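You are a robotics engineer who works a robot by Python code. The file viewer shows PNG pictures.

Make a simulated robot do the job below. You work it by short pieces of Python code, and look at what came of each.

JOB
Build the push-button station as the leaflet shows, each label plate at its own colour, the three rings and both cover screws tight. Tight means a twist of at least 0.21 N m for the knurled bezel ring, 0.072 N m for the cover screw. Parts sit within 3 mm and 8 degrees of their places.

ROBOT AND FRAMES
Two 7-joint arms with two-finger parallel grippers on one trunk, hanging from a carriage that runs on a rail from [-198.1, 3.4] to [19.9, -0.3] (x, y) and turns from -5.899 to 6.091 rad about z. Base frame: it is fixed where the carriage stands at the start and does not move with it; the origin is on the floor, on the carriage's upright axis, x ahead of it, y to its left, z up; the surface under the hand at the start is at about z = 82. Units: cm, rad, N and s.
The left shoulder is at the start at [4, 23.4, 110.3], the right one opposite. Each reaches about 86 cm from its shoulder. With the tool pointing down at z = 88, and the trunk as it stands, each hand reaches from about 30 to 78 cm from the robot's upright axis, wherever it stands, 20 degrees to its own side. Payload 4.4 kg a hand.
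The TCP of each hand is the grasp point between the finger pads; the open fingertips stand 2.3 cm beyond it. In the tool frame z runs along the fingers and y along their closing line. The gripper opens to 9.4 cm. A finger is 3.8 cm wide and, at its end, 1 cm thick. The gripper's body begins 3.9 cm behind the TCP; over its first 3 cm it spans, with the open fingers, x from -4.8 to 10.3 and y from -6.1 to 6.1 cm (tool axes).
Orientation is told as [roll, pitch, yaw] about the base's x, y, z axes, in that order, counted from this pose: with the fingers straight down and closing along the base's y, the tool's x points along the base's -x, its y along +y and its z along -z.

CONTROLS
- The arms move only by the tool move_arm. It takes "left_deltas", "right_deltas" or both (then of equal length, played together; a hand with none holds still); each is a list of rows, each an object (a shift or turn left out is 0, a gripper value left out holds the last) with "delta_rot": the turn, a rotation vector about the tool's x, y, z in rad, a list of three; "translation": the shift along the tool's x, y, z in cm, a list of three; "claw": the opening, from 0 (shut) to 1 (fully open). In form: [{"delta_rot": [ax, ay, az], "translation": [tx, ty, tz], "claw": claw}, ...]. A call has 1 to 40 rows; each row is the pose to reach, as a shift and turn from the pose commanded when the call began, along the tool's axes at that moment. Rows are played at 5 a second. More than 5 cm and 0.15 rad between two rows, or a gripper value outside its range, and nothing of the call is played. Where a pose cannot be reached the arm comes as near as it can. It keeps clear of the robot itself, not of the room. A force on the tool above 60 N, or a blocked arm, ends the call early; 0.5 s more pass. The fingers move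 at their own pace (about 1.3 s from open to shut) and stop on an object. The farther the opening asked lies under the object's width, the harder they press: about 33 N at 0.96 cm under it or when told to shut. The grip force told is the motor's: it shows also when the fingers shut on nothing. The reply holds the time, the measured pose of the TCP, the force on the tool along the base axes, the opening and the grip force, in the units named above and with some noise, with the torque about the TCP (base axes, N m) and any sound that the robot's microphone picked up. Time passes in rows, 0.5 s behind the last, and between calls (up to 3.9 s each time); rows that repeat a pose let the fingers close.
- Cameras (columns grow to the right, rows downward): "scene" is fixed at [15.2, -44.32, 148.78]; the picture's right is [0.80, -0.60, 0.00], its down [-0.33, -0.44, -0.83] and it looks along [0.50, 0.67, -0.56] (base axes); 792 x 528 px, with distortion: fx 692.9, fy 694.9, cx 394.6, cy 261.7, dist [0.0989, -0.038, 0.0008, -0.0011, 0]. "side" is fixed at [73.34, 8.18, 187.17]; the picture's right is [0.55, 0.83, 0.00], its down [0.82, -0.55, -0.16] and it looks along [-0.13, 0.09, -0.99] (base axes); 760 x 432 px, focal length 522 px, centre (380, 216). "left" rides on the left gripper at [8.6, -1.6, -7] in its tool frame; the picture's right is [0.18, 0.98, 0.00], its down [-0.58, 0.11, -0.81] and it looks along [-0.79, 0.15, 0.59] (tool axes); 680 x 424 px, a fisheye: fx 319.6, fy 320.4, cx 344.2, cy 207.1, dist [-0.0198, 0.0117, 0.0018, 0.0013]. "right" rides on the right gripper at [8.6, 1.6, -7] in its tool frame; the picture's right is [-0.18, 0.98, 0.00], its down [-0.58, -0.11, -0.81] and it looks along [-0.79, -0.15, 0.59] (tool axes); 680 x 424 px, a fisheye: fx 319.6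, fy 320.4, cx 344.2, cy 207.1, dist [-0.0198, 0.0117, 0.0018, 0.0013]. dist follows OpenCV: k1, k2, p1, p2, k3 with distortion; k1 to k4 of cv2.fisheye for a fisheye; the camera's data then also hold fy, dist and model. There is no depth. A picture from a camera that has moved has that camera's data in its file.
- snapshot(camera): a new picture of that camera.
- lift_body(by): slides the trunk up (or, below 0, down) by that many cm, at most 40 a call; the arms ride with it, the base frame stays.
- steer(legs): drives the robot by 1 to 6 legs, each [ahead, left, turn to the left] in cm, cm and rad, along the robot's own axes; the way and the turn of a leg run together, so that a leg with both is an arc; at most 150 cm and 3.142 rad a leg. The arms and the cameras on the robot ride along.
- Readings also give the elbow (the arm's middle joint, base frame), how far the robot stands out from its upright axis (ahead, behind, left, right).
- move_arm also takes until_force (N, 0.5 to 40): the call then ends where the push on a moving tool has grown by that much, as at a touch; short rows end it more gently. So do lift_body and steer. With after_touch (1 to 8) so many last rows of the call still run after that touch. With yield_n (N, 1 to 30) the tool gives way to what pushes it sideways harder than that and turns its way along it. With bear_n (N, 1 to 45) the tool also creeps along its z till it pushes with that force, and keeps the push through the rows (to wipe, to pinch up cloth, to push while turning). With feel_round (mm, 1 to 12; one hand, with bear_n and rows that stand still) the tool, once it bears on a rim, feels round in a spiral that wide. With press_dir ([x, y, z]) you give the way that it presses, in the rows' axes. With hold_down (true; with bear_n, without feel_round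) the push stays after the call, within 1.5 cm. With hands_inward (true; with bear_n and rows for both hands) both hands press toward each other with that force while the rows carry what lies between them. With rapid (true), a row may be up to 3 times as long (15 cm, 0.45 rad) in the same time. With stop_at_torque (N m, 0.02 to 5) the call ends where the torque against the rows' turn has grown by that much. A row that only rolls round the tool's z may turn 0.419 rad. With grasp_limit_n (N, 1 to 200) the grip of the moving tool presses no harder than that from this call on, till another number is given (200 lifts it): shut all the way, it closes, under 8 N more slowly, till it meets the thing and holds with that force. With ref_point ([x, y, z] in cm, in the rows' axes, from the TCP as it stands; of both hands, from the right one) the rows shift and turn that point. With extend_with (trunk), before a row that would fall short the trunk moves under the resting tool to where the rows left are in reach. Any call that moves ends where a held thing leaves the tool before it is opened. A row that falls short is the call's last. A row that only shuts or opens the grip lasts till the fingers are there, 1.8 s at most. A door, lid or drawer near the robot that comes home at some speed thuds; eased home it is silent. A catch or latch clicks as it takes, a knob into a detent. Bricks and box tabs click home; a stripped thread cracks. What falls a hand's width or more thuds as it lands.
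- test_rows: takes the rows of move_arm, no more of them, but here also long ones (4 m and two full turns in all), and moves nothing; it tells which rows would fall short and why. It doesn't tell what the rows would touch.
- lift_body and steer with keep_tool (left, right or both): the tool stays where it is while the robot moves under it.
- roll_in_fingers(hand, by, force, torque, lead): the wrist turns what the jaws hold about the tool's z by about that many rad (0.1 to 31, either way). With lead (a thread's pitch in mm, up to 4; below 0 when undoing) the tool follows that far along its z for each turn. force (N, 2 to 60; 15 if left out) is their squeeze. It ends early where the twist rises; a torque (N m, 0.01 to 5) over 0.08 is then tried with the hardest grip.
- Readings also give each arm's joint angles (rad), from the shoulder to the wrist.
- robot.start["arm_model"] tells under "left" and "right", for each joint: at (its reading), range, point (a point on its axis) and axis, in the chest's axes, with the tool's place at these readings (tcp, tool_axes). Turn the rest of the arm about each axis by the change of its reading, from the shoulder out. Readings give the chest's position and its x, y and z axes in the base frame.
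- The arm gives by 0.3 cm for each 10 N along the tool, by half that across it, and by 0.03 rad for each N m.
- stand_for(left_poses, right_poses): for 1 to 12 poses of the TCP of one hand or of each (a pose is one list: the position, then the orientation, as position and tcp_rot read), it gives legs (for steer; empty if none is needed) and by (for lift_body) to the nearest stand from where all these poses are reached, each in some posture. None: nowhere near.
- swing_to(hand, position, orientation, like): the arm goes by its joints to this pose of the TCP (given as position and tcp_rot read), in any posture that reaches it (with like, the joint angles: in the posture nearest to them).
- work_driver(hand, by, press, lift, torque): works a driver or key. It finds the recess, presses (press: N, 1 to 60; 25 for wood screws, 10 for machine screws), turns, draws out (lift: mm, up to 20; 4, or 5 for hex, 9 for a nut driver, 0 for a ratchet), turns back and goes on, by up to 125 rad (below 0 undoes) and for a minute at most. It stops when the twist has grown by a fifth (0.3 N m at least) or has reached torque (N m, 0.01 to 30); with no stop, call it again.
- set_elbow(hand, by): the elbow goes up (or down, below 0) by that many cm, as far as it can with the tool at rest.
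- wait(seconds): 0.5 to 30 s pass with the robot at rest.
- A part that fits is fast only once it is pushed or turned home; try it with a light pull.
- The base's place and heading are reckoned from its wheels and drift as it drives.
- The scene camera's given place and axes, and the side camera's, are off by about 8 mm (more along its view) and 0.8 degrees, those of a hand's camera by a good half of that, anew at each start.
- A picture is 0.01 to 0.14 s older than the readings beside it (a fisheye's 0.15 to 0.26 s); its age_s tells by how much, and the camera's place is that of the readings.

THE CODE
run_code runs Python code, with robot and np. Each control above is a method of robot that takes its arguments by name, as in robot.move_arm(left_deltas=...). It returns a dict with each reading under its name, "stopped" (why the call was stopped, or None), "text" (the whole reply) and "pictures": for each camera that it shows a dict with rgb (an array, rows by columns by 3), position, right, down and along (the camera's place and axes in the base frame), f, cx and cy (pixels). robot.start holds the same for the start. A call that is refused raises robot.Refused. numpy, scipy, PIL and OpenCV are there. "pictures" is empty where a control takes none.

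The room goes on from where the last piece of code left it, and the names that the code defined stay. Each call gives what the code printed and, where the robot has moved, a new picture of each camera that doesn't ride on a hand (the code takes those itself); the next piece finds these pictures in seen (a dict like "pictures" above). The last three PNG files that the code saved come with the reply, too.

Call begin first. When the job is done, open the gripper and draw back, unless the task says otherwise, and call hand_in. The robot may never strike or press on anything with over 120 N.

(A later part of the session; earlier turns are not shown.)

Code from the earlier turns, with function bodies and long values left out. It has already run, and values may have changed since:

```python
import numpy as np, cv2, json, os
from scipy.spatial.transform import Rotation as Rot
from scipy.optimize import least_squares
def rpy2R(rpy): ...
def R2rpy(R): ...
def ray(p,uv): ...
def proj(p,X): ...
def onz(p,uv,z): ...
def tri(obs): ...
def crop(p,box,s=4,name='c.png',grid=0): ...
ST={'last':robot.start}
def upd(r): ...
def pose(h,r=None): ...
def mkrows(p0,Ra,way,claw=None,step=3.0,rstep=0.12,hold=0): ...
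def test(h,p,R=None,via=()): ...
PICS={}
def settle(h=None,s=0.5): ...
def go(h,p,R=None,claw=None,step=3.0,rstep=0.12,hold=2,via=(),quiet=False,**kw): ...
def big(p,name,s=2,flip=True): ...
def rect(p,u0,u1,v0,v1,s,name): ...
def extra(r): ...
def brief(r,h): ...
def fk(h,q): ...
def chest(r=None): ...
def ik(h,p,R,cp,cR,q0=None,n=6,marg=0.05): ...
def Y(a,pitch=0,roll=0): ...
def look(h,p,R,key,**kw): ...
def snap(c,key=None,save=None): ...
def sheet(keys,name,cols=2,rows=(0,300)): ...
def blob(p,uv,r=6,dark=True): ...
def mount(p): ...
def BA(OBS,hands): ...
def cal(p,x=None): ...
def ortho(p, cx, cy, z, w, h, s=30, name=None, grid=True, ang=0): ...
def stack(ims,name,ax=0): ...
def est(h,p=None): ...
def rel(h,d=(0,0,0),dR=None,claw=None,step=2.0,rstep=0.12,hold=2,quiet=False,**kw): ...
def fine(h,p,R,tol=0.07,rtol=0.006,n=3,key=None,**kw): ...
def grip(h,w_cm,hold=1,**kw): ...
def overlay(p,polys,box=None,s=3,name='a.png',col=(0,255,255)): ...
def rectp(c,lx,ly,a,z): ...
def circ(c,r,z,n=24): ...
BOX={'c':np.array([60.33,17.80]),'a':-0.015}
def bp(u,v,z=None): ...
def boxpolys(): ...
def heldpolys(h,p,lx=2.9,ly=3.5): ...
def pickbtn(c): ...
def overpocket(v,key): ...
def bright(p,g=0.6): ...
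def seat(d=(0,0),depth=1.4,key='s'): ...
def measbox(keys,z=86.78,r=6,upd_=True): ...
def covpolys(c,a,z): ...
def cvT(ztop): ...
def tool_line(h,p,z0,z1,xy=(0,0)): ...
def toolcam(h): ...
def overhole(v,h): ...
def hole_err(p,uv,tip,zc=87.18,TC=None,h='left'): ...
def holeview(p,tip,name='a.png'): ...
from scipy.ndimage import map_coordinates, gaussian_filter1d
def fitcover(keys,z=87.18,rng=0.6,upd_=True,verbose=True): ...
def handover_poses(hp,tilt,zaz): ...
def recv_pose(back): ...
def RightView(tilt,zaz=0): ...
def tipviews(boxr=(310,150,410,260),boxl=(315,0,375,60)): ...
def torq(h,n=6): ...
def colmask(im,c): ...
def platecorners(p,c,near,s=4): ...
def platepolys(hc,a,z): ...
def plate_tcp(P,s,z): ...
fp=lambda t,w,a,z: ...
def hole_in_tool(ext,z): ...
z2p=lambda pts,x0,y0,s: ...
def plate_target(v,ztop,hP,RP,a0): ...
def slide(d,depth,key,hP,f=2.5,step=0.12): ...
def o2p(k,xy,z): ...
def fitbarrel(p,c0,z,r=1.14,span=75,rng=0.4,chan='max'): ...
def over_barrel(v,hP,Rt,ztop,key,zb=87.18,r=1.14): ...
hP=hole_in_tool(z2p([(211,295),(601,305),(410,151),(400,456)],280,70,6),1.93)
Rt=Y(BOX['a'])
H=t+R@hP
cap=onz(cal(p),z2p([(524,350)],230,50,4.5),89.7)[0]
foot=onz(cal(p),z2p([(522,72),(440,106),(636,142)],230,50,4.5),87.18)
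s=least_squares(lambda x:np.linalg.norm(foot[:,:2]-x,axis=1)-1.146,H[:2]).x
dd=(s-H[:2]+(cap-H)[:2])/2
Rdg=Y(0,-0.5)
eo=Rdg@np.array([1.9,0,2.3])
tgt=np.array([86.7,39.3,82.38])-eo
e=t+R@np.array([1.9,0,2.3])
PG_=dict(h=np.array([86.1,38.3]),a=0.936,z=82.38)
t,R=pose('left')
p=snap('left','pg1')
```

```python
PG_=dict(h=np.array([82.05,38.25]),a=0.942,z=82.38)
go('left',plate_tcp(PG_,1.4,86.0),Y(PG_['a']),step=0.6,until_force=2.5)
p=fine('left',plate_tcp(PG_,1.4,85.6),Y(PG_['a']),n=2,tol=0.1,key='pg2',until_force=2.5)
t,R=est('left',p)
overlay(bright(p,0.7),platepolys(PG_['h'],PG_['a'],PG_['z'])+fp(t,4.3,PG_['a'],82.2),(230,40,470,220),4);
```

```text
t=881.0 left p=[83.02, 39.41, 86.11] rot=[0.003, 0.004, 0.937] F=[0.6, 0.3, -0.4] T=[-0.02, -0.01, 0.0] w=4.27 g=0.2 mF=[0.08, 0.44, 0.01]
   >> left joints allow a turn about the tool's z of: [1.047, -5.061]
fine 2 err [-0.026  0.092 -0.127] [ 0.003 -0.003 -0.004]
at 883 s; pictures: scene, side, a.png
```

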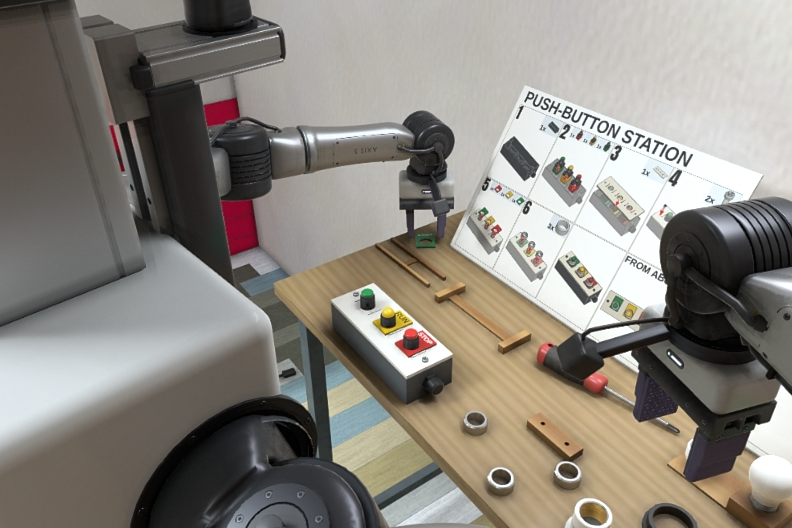

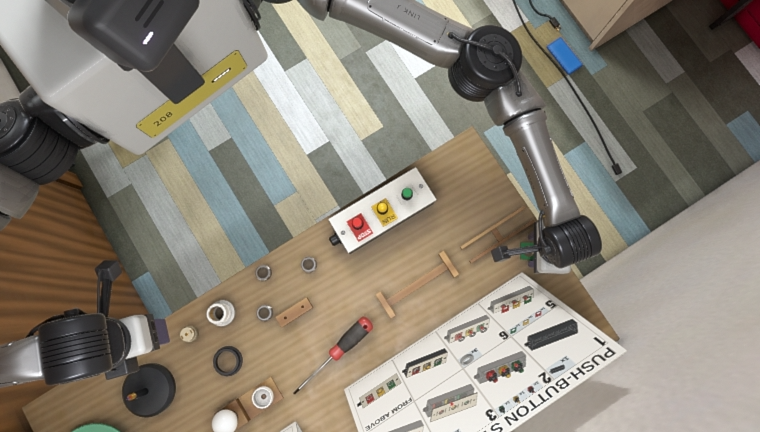

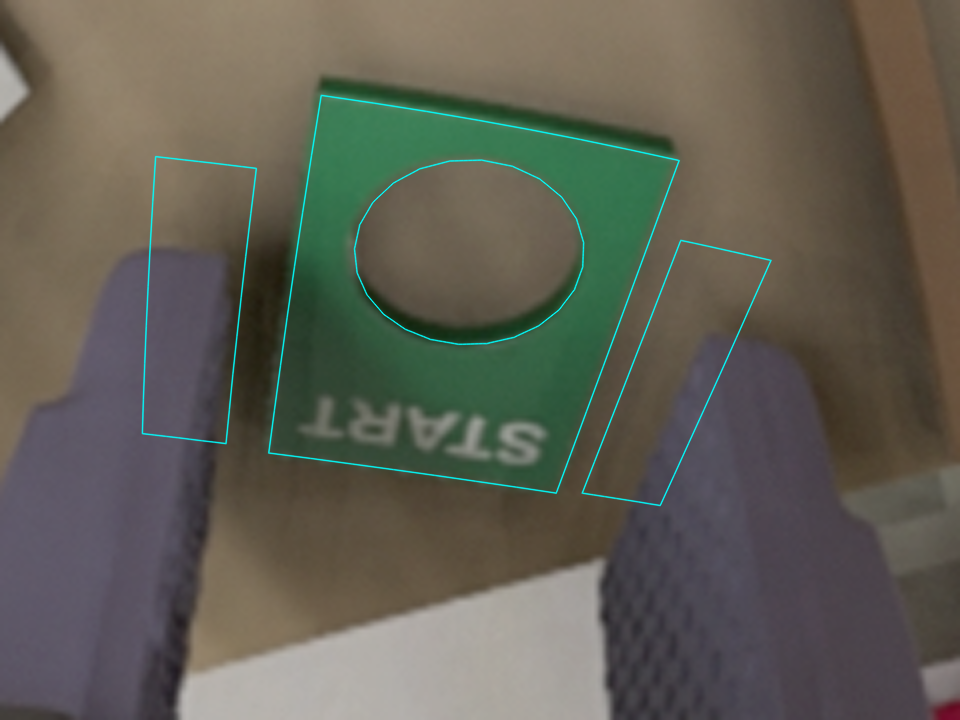

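```python
r=rel('left',(0,0,-1.8),step=0.1,until_force=2.5,hold=0)
t=est('left')[0]; print(t); assert t[2]<84.5
grip('left',0,grasp_limit_n=12,hold=2)
rel('left',(-0.3,0,2.5),step=0.5,quiet=True)
p=snap('left','pg3'); overlay(bright(p,0.7),[],(280,70,420,190),6,'a.png'); print(ST['last']['left_gripper_width'])
```

```text
t=886.8 left p=[82.91, 39.43, 84.3] rot=[0.002, 0.002, 0.946] F=[-1.1, 1.0, 1.1] T=[0.04, -0.05, 0.0] w=4.28 g=0.1
   >> left joints allow a turn about the tool's z of: [1.047, -5.061] | stopped in row 16 (left hand): the force on the tool changed by as much as was asked; the commanded pose now lies on the row's line, as far along as the tool got
[83.005 39.38  84.343]
t=888.4 left p=[82.92, 39.42, 84.3] rot=[0.002, 0.002, 0.946] F=[0.9, -0.1, -0.1] T=[-0.01, 0.02, 0.02] w=3.36 g=9.8 mF=[0.08, 0.21, 0.05]
   >> left joints allow a turn about the tool's z of: [1.047, -5.061]
3.36
at 890 s; pictures: scene, side, a.png
```

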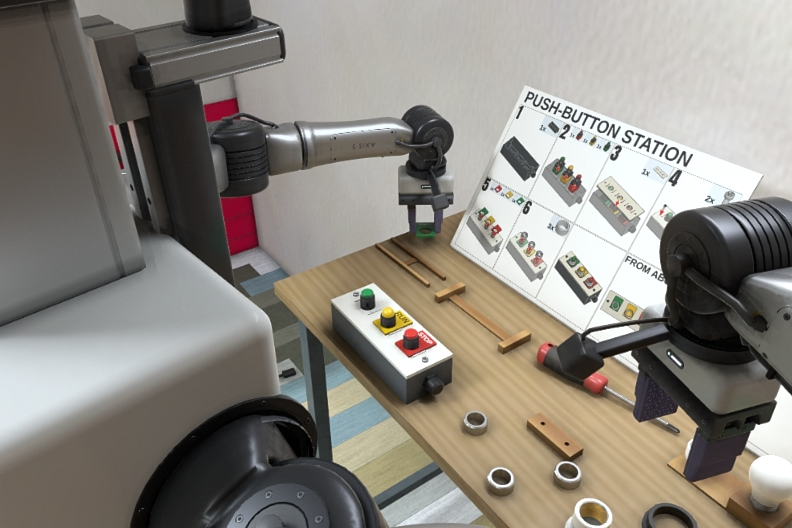

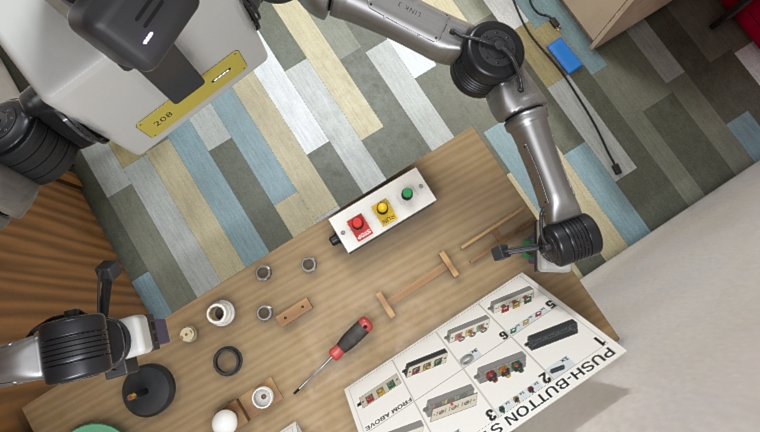

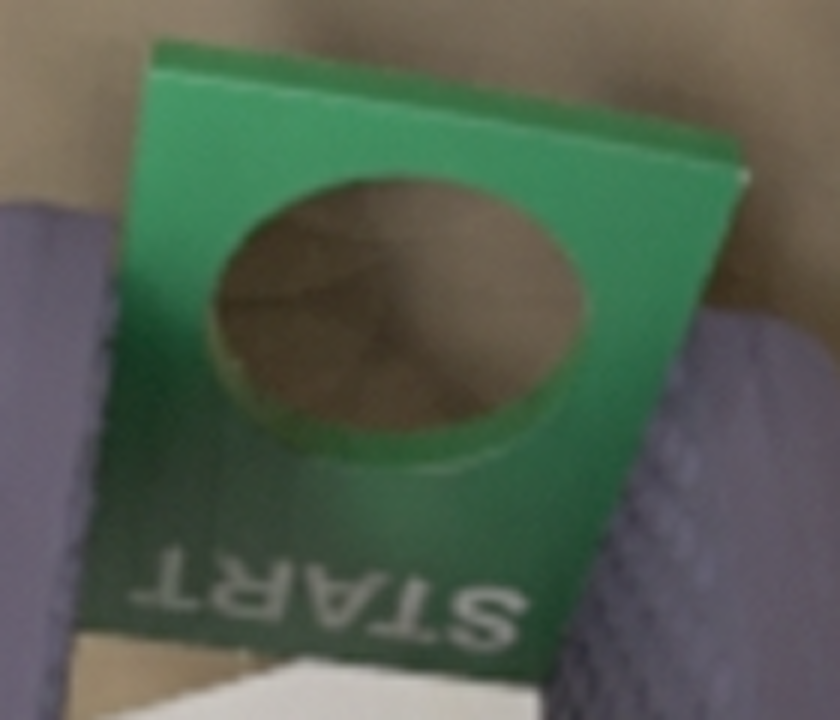

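```python
hP=hole_in_tool(z2p([(206,315),(591,325),(404,175),(396,473)],280,70,6),1.93)
go('left',[76,37,95],Y(0.6),step=2,quiet=True,hold=0)
d,H=over_barrel(5.6,hP,Rt,91.3,'pg4')
rel('left',(d[0],d[1],-0.7),step=0.3,hold=3,quiet=True,until_force=2.5)
p=snap('left','pg5'); c=fitbarrel(p,bp(0,5.6),87.18,span=65); t,R=est('left',p); H=t+R@hP; d=c-H[:2]; print(H,d)
```

```text
hole [1.349 0.033 1.181]
fine 1 err [ 0.087 -0.118  0.019] [-0.004  0.001  0.001]
barrel [59.616 23.513  1.142] 31 0.001
part [59.508 23.793 91.281] correction [ 0.107 -0.28 ]
barrel [59.587 23.464  1.142] 31 0.004
[59.554 23.312 90.646] [0.033 0.152]
at 898 s; pictures: scene, side, a.png
```

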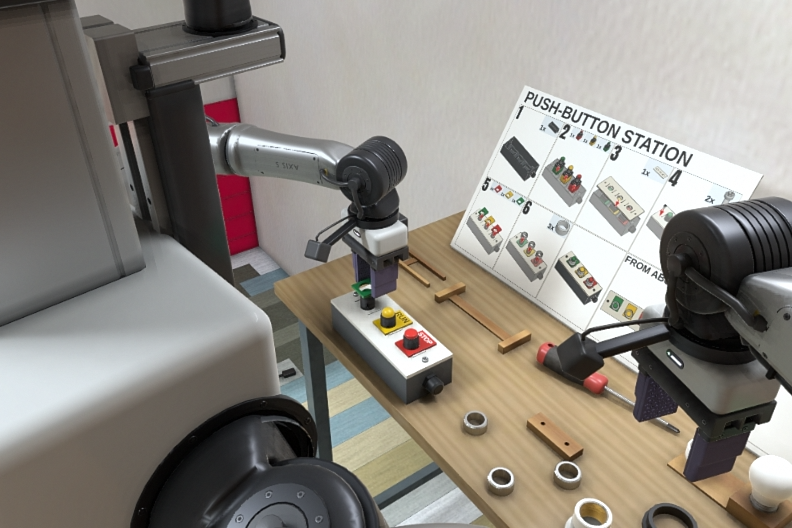

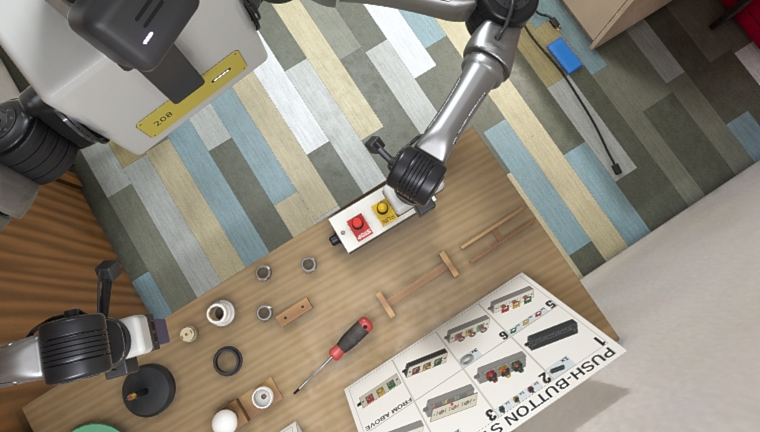

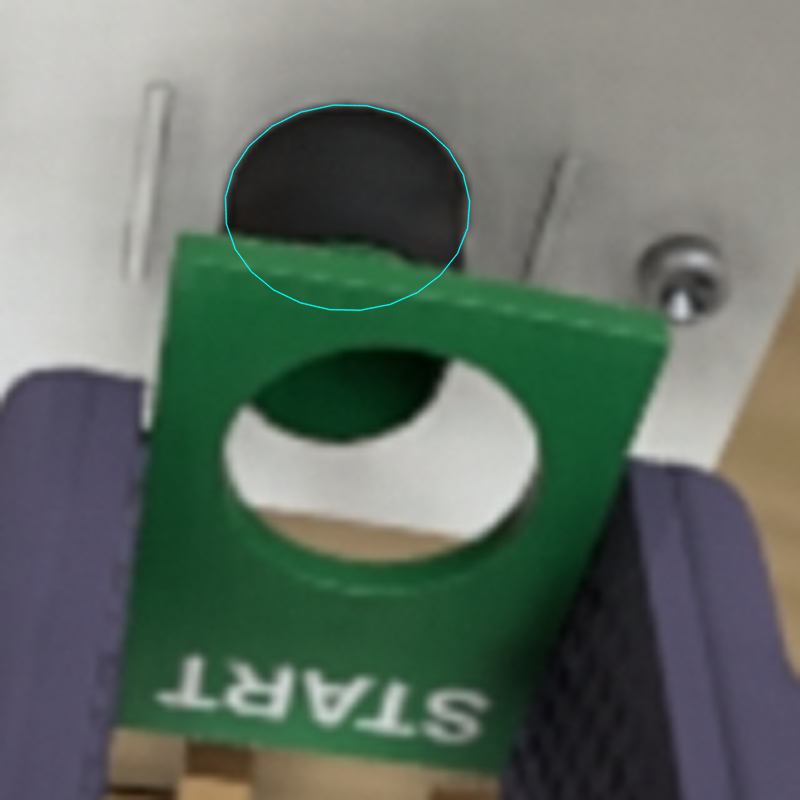

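```python
rel('left',(d[0]*0.8,d[1]*0.75,-0.4),step=0.2,hold=3,quiet=True,until_force=2.5)
p=snap('left','pg5'); c=fitbarrel(p,bp(0,5.6),87.18,span=60); t,R=est('left',p); H=t+R@hP; d=c-H[:2]; print(H,d)
p=slide(d*0.75,3.0,'pg6',hP)
```

```text
barrel [59.673 23.531  1.141] 31 0.002
[59.678 23.53  90.271] [-0.005  0.001]
t=904.4 left p=[60.97, 23.29, 89.56] rot=[0.004, -0.001, -0.037] F=[-0.5, -0.6, 0.5] T=[-0.02, -0.02, -0.01] w=3.36 g=9.4
   >> left joints allow a turn about the tool's z of: [0.873, -5.061] | stopped in row 24 (left hand): the force on the tool changed by as much as was asked; the commanded pose now lies on the row's line, as far along as the tool got
part top at [59.646 23.401 87.694]
at 904 s; pictures: scene, side, a.png
```

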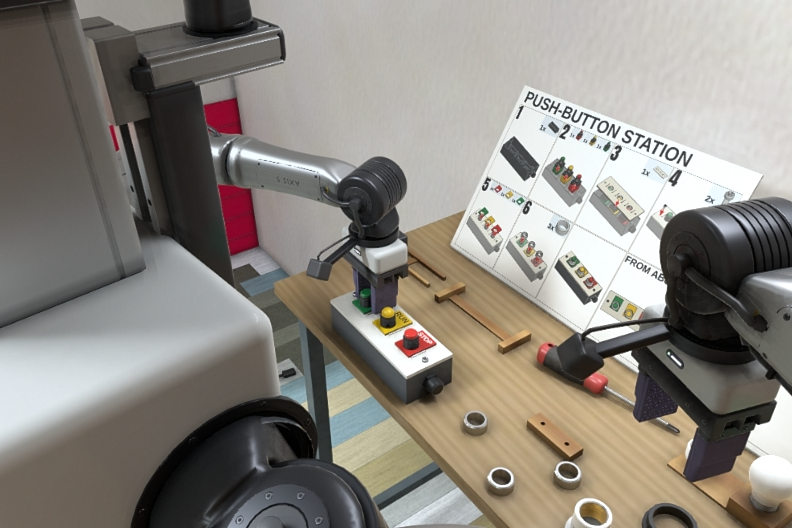

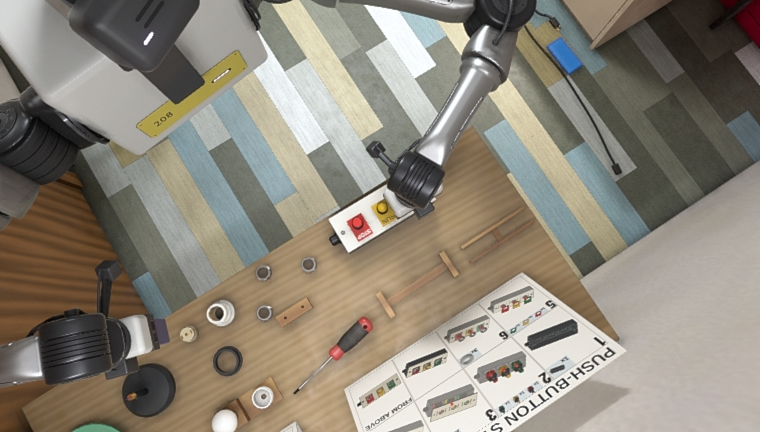

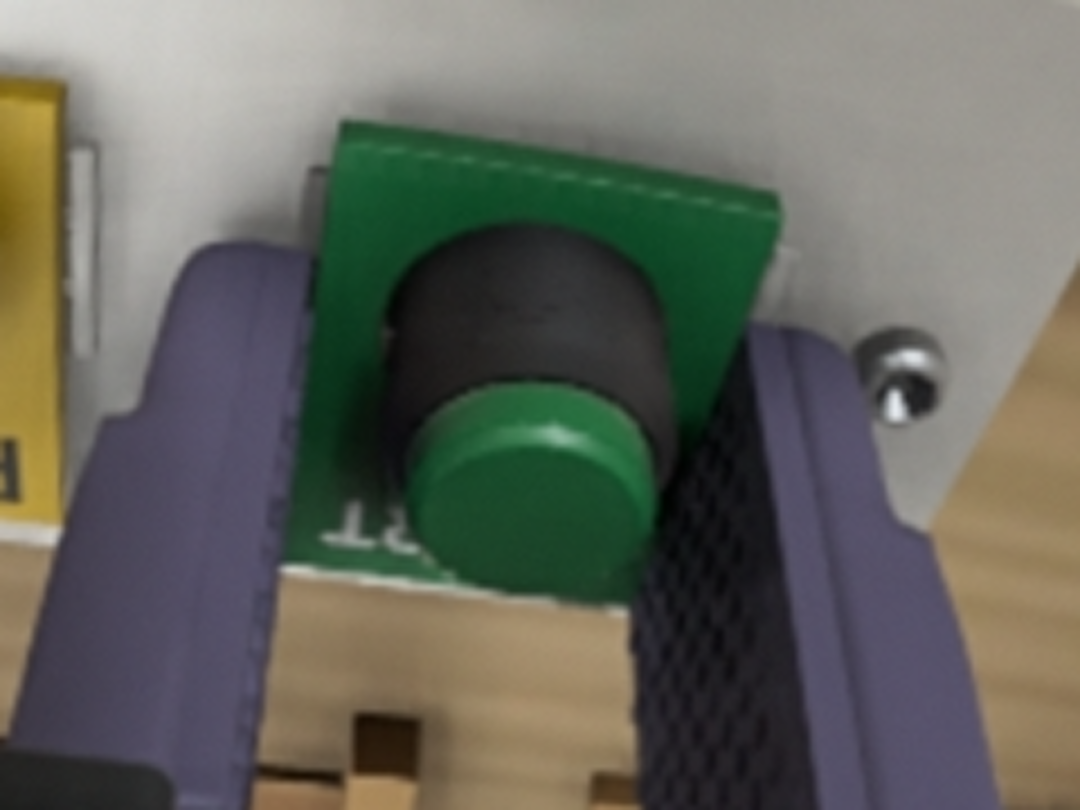

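```python
rel('left',(0,0,0.05),quiet=True,hold=1)
grip('left',3.85)
rel('left',(0,0,1.0),step=0.3,quiet=True,hold=0)
rel('left',(0,0,6),step=1.2,quiet=True,hold=0)
look('left',[59,17.5,97],Y(0.0,0.15),'G1',claw=1.0)
fitcover(['G1'])
ortho(PICS['G1'],*BOX['c'],87.55,22,10,50,'a.png',ang=BOX['a'])
look('left',[59,-4,92],Y(0.0),'R0',via=[([59,2,97],Y(0))])
look('left',[60,-5,92],Y(1.57),'R1')
big(PICS['R0'],'b.png',flip=False)
stack([ortho(PICS[k],60,-5.5,83.6,16,12,40) for k in('R0','R1')],'c.png',1)
```

```text
t=906.1 left p=[61.0, 23.49, 89.61] rot=[0.001, -0.01, -0.036] F=[-0.1, -0.4, -0.2] T=[0.0, 0.0, 0.03] w=3.87 g=0.1 mF=[-0.14, -0.15, 0.17]
   >> left joints allow a turn about the tool's z of: [0.873, -5.061]
G1 [59.314 18.093 -0.036  0.082  0.088] 98 0.008
at 917 s; pictures: scene, side, a.png, b.png, c.png
```

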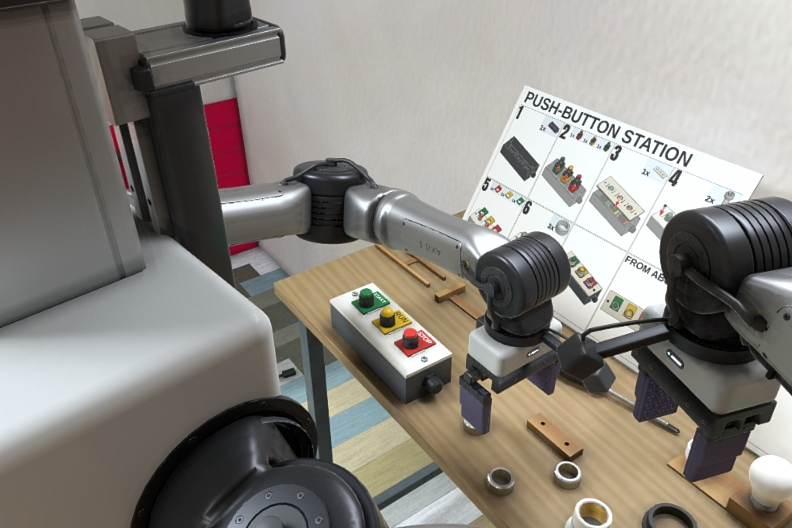

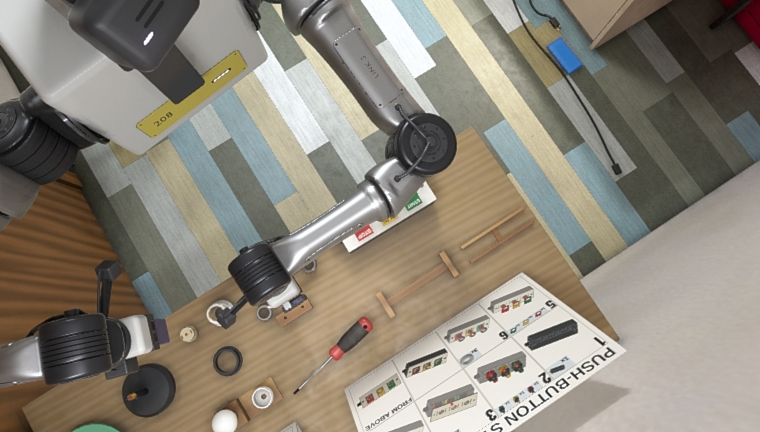

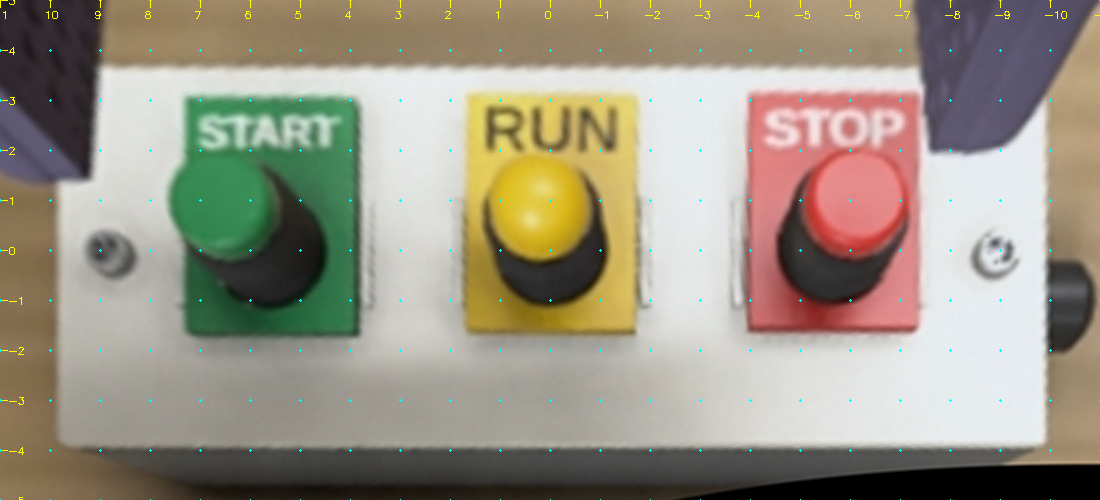

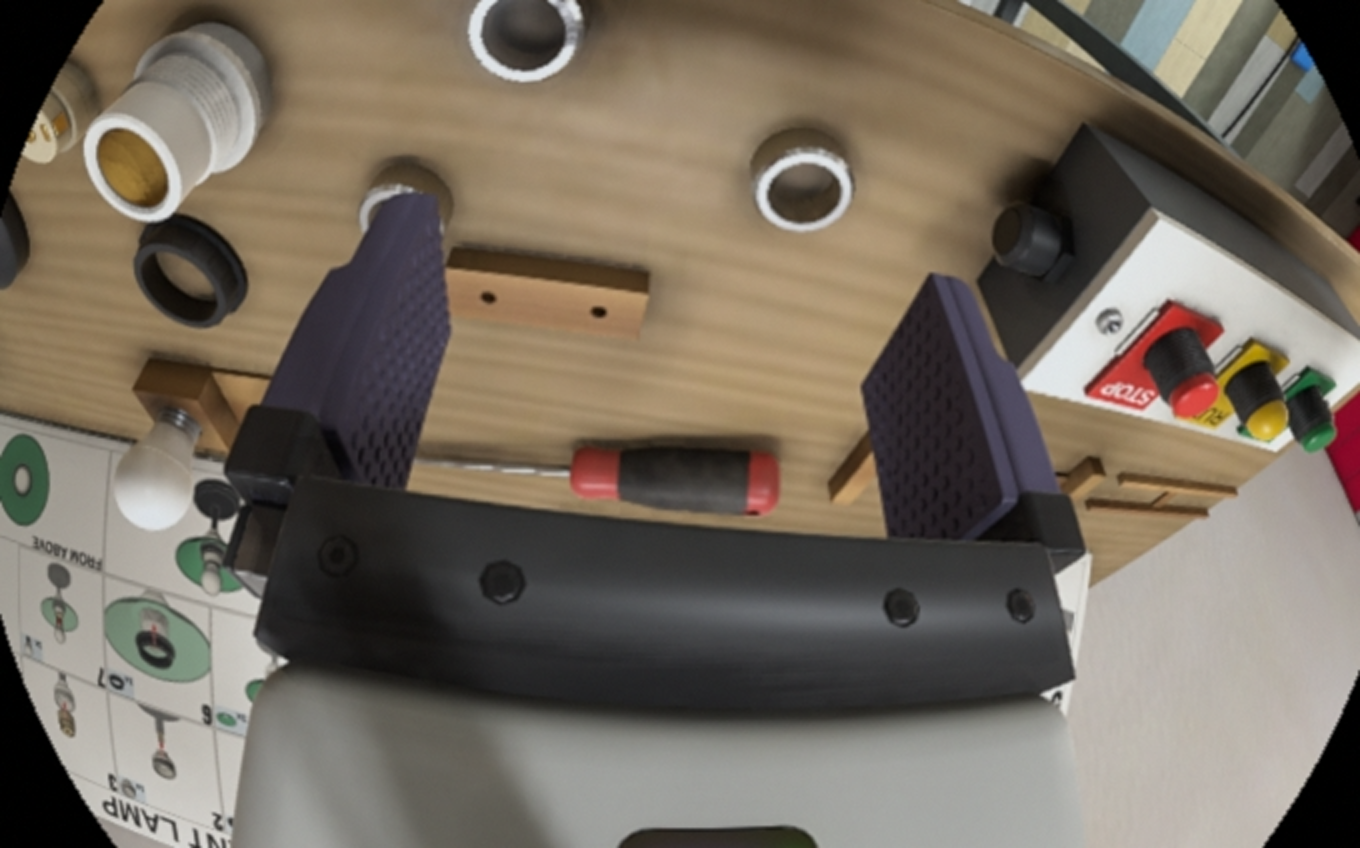

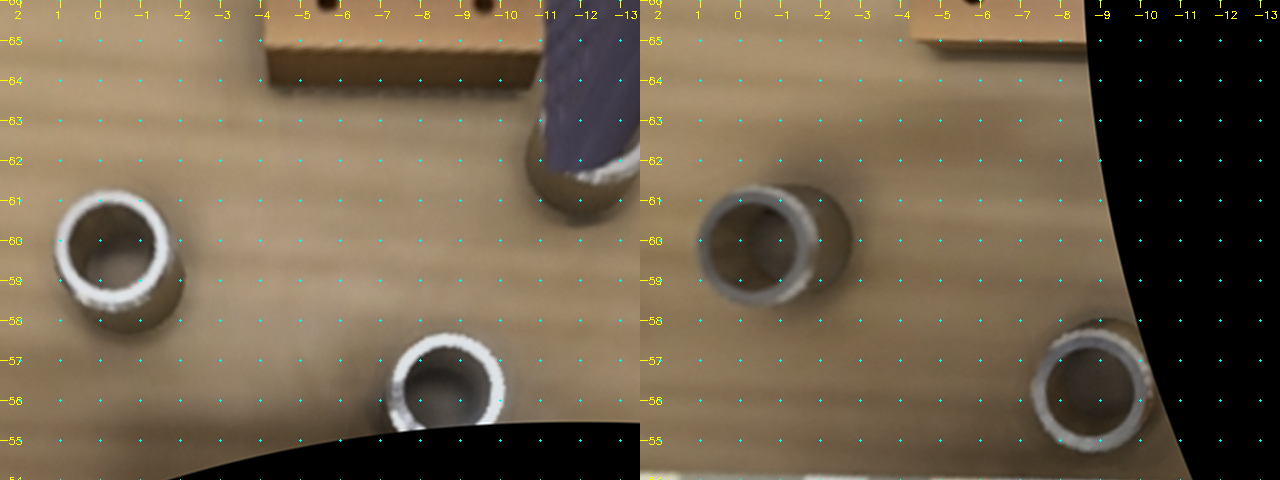

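```python
cp,cR=chest(); print(cp)
qR=[1.4,0.5,-1.4,1.9,-1.4,1.2,2.8]; qL=[1.4,0.7,-1.4,1.9,-1.4,1.2,2.8]
for tilt in(0.5,0.7):
    for zaz in(-0.036,0.1):
        print('R',tilt,zaz,ik('right',bp(0,-8.6,86.8),RightView(tilt,zaz),cp,cR,q0=qR,n=1))
def LeftHold(tilt,zaz): return Rot.from_euler('z',zaz).as_matrix()@Rot.from_euler('x',-tilt).as_matrix()@Y(-np.pi/2)
for tilt in(0.5,0.7):
    for q7 in(2.8,-2.9): print('L',tilt,ik('left',bp(0,8.6,86.8),LeftHold(tilt,-0.036),cp,cR,q0=qL[:6]+[q7],n=1))
look('left',[61,-11,91],Y(0.0),'R2')
look('left',[58,-8,90],Y(0.9,-0.3),'R3')
crop(PICS['R2'],(240,0,520,200),4.5,'a.png',20); crop(PICS['R3'],(150,0,530,220),3.5,'b.png',20);
```

```text
[ 18.46  -0.2  111.94]
R 0.5 -0.036 (np.float64(0.0003035776782171048), array([ 0.612,  0.124, -0.814,  1.995, -2.326,  1.764,  2.911]))
R 0.5 0.1 (np.float64(8.799240386053659e-08), array([ 0.807,  0.261, -1.023,  1.964, -2.1  ,  1.564,  2.93 ]))
R 0.7 -0.036 (np.float64(2.1164994053289054e-07), array([ 0.612,  0.24 , -0.858,  2.032, -2.229,  1.483,  2.924]))
R 0.7 0.1 (np.float64(0.00023410465085340942), array([ 0.855,  0.38 , -1.121,  1.99 , -2.001,  1.242,  2.925]))
L 0.5 (np.float64(8.641697172851472e-11), array([ 1.206,  1.069, -1.443,  2.019, -1.437,  1.124,  2.28 ]))
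L 0.5 (np.float64(8.333769233337343), array([ 1.965,  0.843, -2.516,  2.251, -2.204,  0.438, -2.952]))
L 0.7 (np.float64(1.090327658170327e-07), array([ 1.146,  1.104, -1.415,  1.971, -1.233,  1.015,  2.089]))
L 0.7 (np.float64(8.676687562634413), array([ 1.904,  0.925, -2.516,  2.203, -2.307,  0.185, -2.952]))
at 924 s; pictures: scene, side, a.png, b.png
```

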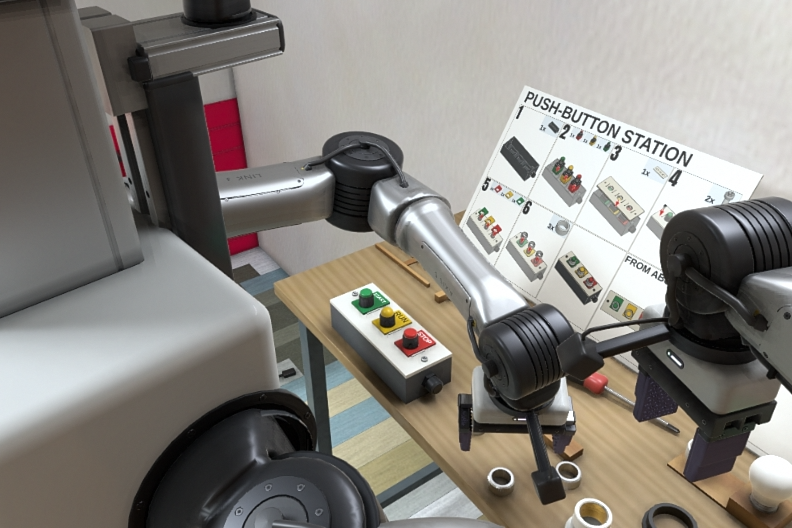

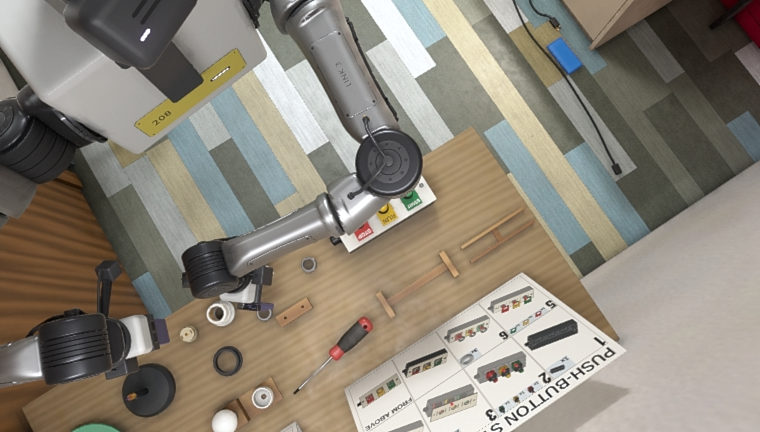

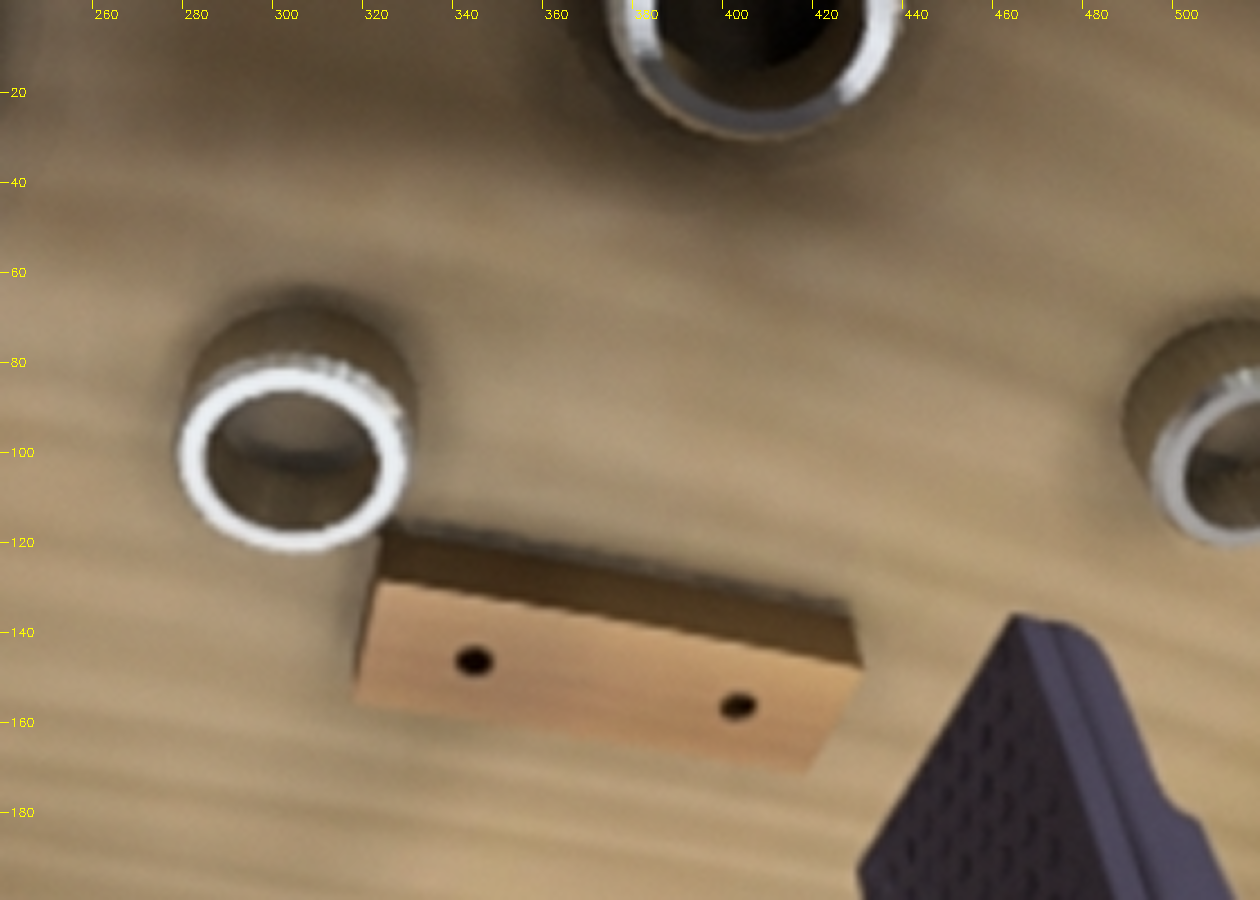

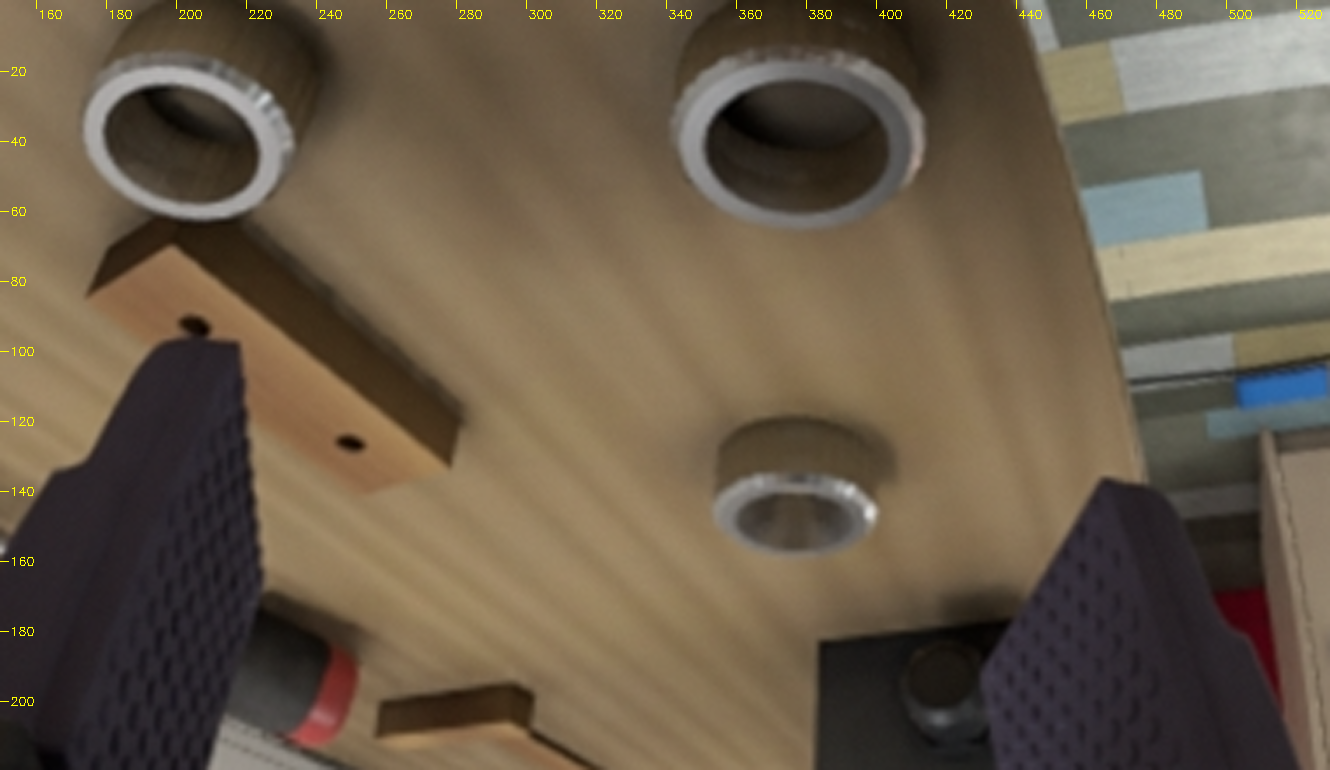

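```python
def fitring(keys,c0,z0=83.6):
    # fit the inner edge of the ring's top face in several views
    x=np.array([c0[0],c0[1],z0,1.13])
    for it in range(2):
        obs=[]
        for k in keys:
            p=PICS[k]; q=cal(p); g=p['rgb'].astype(float)[...,2]; ts=np.arange(0.85,1.38,0.01)
            for a in np.linspace(0,2*np.pi,36,endpoint=False):
                n=np.array([np.cos(a),np.sin(a)]); uv=proj(q,np.c_[x[:2]+ts[:,None]*n,np.full(len(ts),x[2])])
                if uv.min()<2: continue
                pr=map_coordinates(g,[uv[:,1],uv[:,0]],order=1); d=gaussian_filter1d(pr,3,order=1); d[:5]=0; d[-5:]=0; i=d.argmax()
                if pr[i+5]-pr[i-5]>18: obs.append((q,uv[i]))
        R_=[(q['position'],ray(q,uv)[0]) for q,uv in obs]; O=np.array([r_[0] for r_ in R_]); D=np.array([r_[1] for r_ in R_])
        def f(x):
            X=O+D*((x[2]-O[:,2])/D[:,2])[:,None]; return np.r_[np.linalg.norm(X[:,:2]-x[:2],axis=1)-x[3],(x[2]-z0)*0.1]
        s=least_squares(f,x,loss='cauchy',f_scale=0.05); x=s.x
    print(x,len(obs),np.median(np.abs(s.fun)).round(3)); return x
RA=fitring(['R0','R1','R3'],(59.87,-0.3)); RB=fitring(['R0','R1','R3'],(56.25,-8.7))
c0=onz(cal(PICS['R2']),[(304.7,101.5)],83.6)[0]; RC=fitring(['R2','R3'],c0)
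go('left',[RA[0],RA[1],92],Y(0),claw=0.45,quiet=True,via=[([59,-5,93],Y(0.4))])
go('left',[RA[0],RA[1],87.2],Y(0),step=1.2,quiet=True)
p=fine('left',[RA[0],RA[1],87.0],Y(0),n=1,tol=0.1,key='ra0')
x=fitring(['ra0'],RA[:2],RA[2]); t,R=est('left',p); print(x[:2]-t[:2])
overlay(p,[circ(x,x[3],x[2]),circ(x,1.5,82.03)],(250,40,430,190),5);
```

```text
[59.822 -0.318 83.621  1.102] 93 0.018
[56.25  -8.772 83.719  1.104] 98 0.026
[ 63.207 -12.548  83.514   1.112] 72 0.04
fine 1 err [0.062 0.045 0.117] [-0.003 -0.001 -0.002]
[59.785 -0.302 83.635  1.103] 36 0.005
[0.025 0.062]
at 929 s; pictures: scene, side, a.png
```

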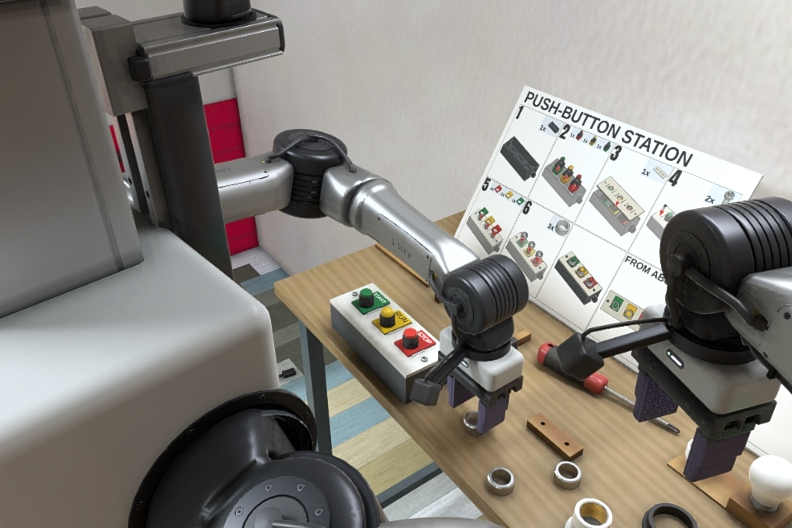

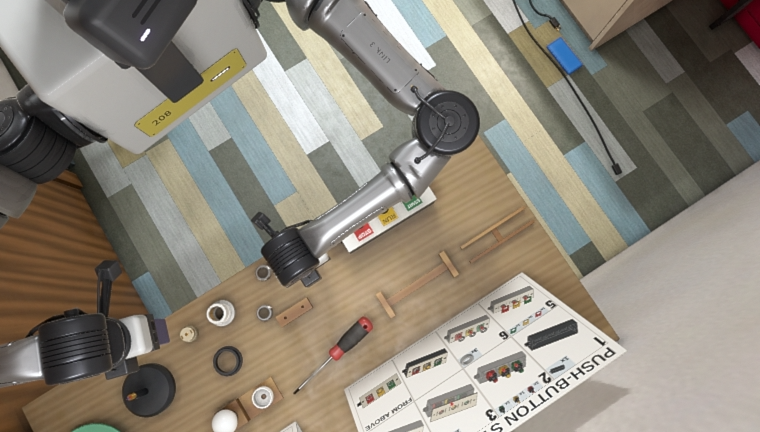

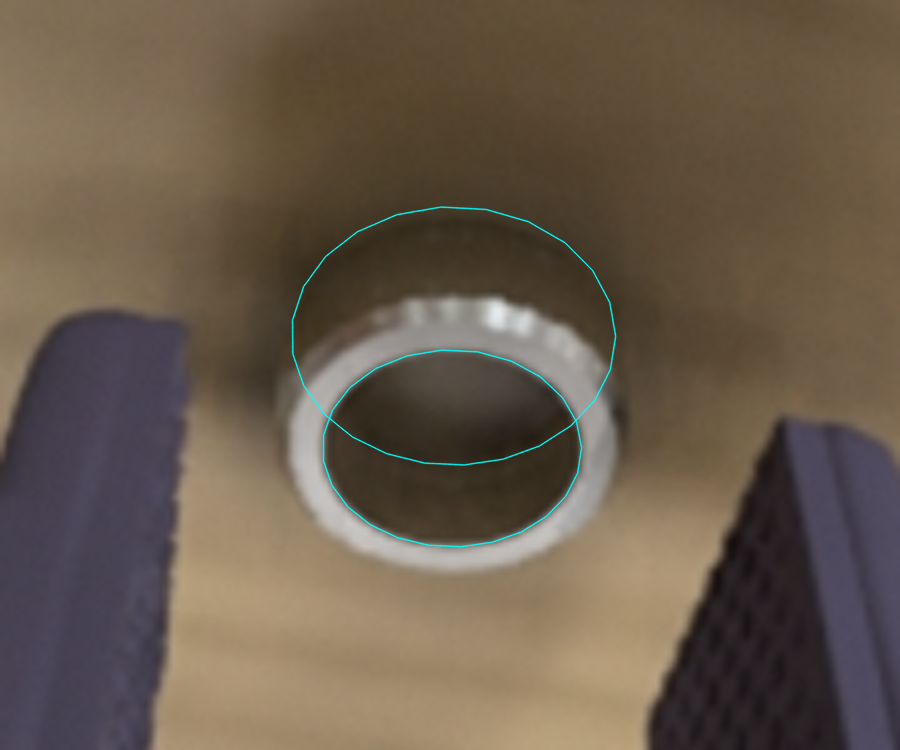

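```python
def centre_on_ring(h,c0,key,zt=84.8):
    t,R=est(h); 
    rel(h,(c0[0]-t[0],c0[1]-t[1],zt-t[2]),step=0.4,hold=3,quiet=True,until_force=3)
    for i in range(3):
        p=snap(h,key); t,R=est(h,p); x=fitring([key],t[:2],83.6)
        X=onz(cal(p),proj(cal(p),[x[:3]]),83.6)[0]; d=X[:2]-(t+R@np.array([0,0.03 if h=='left' else 0,t[2]-83.6]))[:2]; print('off',d,'z',t[2])
        if np.linalg.norm(d)<0.06 and abs(t[2]-zt)<0.12: break
        rel(h,(d[0]*.8,d[1]*.8,(zt-t[2])*.7),hold=3,quiet=True)
def ring_in_tool(h,key):
    p=snap(h,key); t,R=est(h,p); x=fitring([key],t[:2],83.6); X=onz(cal(p),proj(cal(p),[x[:3]]),83.6)[0]
    hR=R.T@(X-t); print('ring top in tool',hR); overlay(p,[circ(X,x[3],83.6)],(270,90,410,220),5); return hR
centre_on_ring('left',x,'ra1')
grip('left',0,grasp_limit_n=15,hold=2)
hR=ring_in_tool('left','ra2')
```

```text
[59.885 -0.185 83.618  1.115] 36 0.005
off [0.008 0.047] z 85.0294905958718
[59.823 -0.177 83.62   1.113] 36 0.003
off [0.059 0.146] z 84.74193681157544
[59.936 -0.251 83.62   1.112] 36 0.004
off [ 0.073 -0.007] z 84.7350015270612
t=935.5 left p=[59.88, -0.23, 84.85] rot=[0.003, 0.001, 0.004] F=[-0.5, 0.5, 0.0] T=[-0.04, 0.0, 0.0] w=2.96 g=15.6 mF=[0.09, 0.15, -0.01]
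   >> left joints allow a turn about the tool's z of: [1.396, -4.712]
[59.885 -0.23  83.614  1.114] 36 0.004
ring top in tool [-0.072 -0.007  1.227]
at 936 s; pictures: scene, side, a.png
```

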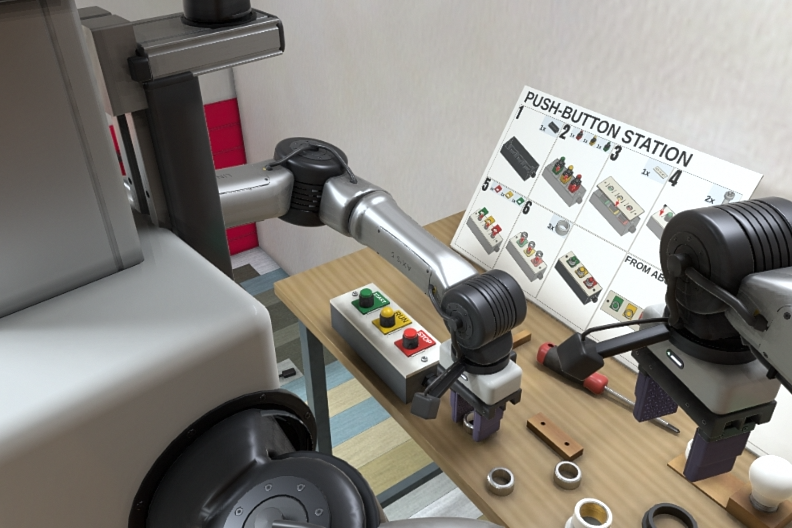

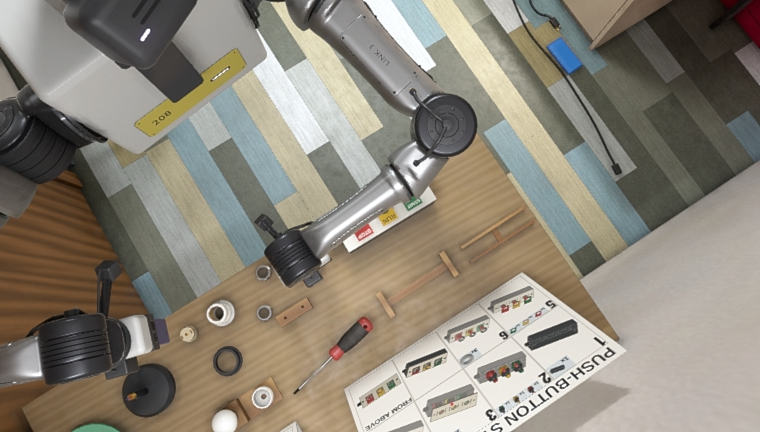

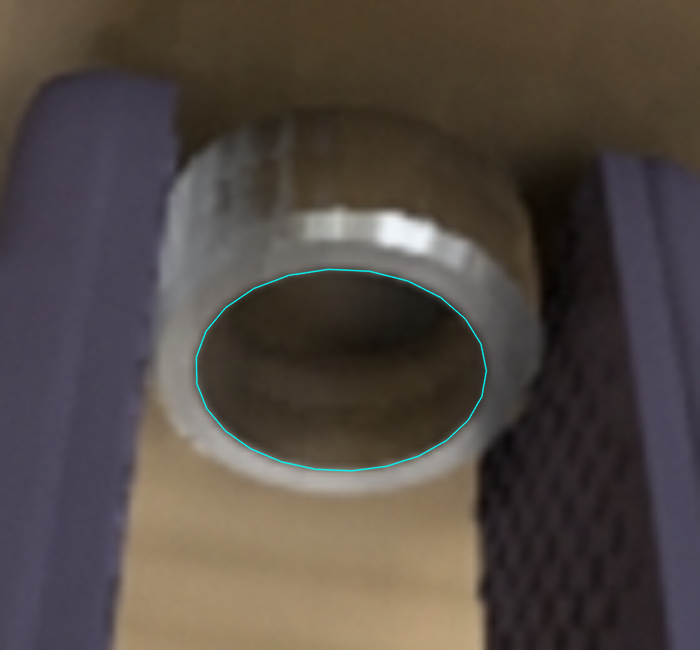

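```python
def over_barrel_h(h,v,hP,Rt,ztop,key,zb=87.55,r=1.17):
    tg=bp(0,v,ztop)-Rt@hP
    go(h,tg+[0,0,2],Rt,step=2.5,quiet=True)
    go(h,tg,Rt,step=0.7,until_force=3,quiet=True)
    fine(h,tg,Rt,n=1,tol=0.15,rtol=0.006)
    for i in range(4):
        p=snap(h,key); c=fitbarrel(p,bp(0,v),zb,r,span=70); t,R=est(h,p); H=t+R@hP; d=c-H[:2]; print('part',H,'correction',d)
        if np.linalg.norm(d)<0.05 or i==3: break
        rel(h,(d[0]*.75,d[1]*.75,-0.15),hold=3,quiet=True,until_force=2.5)
    overlay(bright(p,0.7),[circ(c,r,zb)],(270,30,430,210),5); return d,H
rel('left',(0,0,10),step=2,quiet=True,hold=0)
Rt=Y(0)
d,H=over_barrel_h('left',5.6,hR,Rt,91.9,'ra3')
```

```text
fine 0 err [ 0.052 -0.046 -0.103] [-0.     0.001 -0.003]
barrel [59.563 23.666  1.162] 31 0.003
part [59.466 23.736 92.003] correction [ 0.097 -0.07 ]
barrel [59.557 23.575  1.16 ] 31 0.005
part [59.516 23.647 91.883] correction [ 0.041 -0.072]
barrel [59.486 23.7    1.169] 30 0.001
part [59.495 23.573 91.638] correction [-0.009  0.127]
barrel [59.477 23.623  1.161] 30 0.004
part [59.455 23.553 91.468] correction [0.021 0.07 ]
at 944 s; pictures: scene, side, a.png
```

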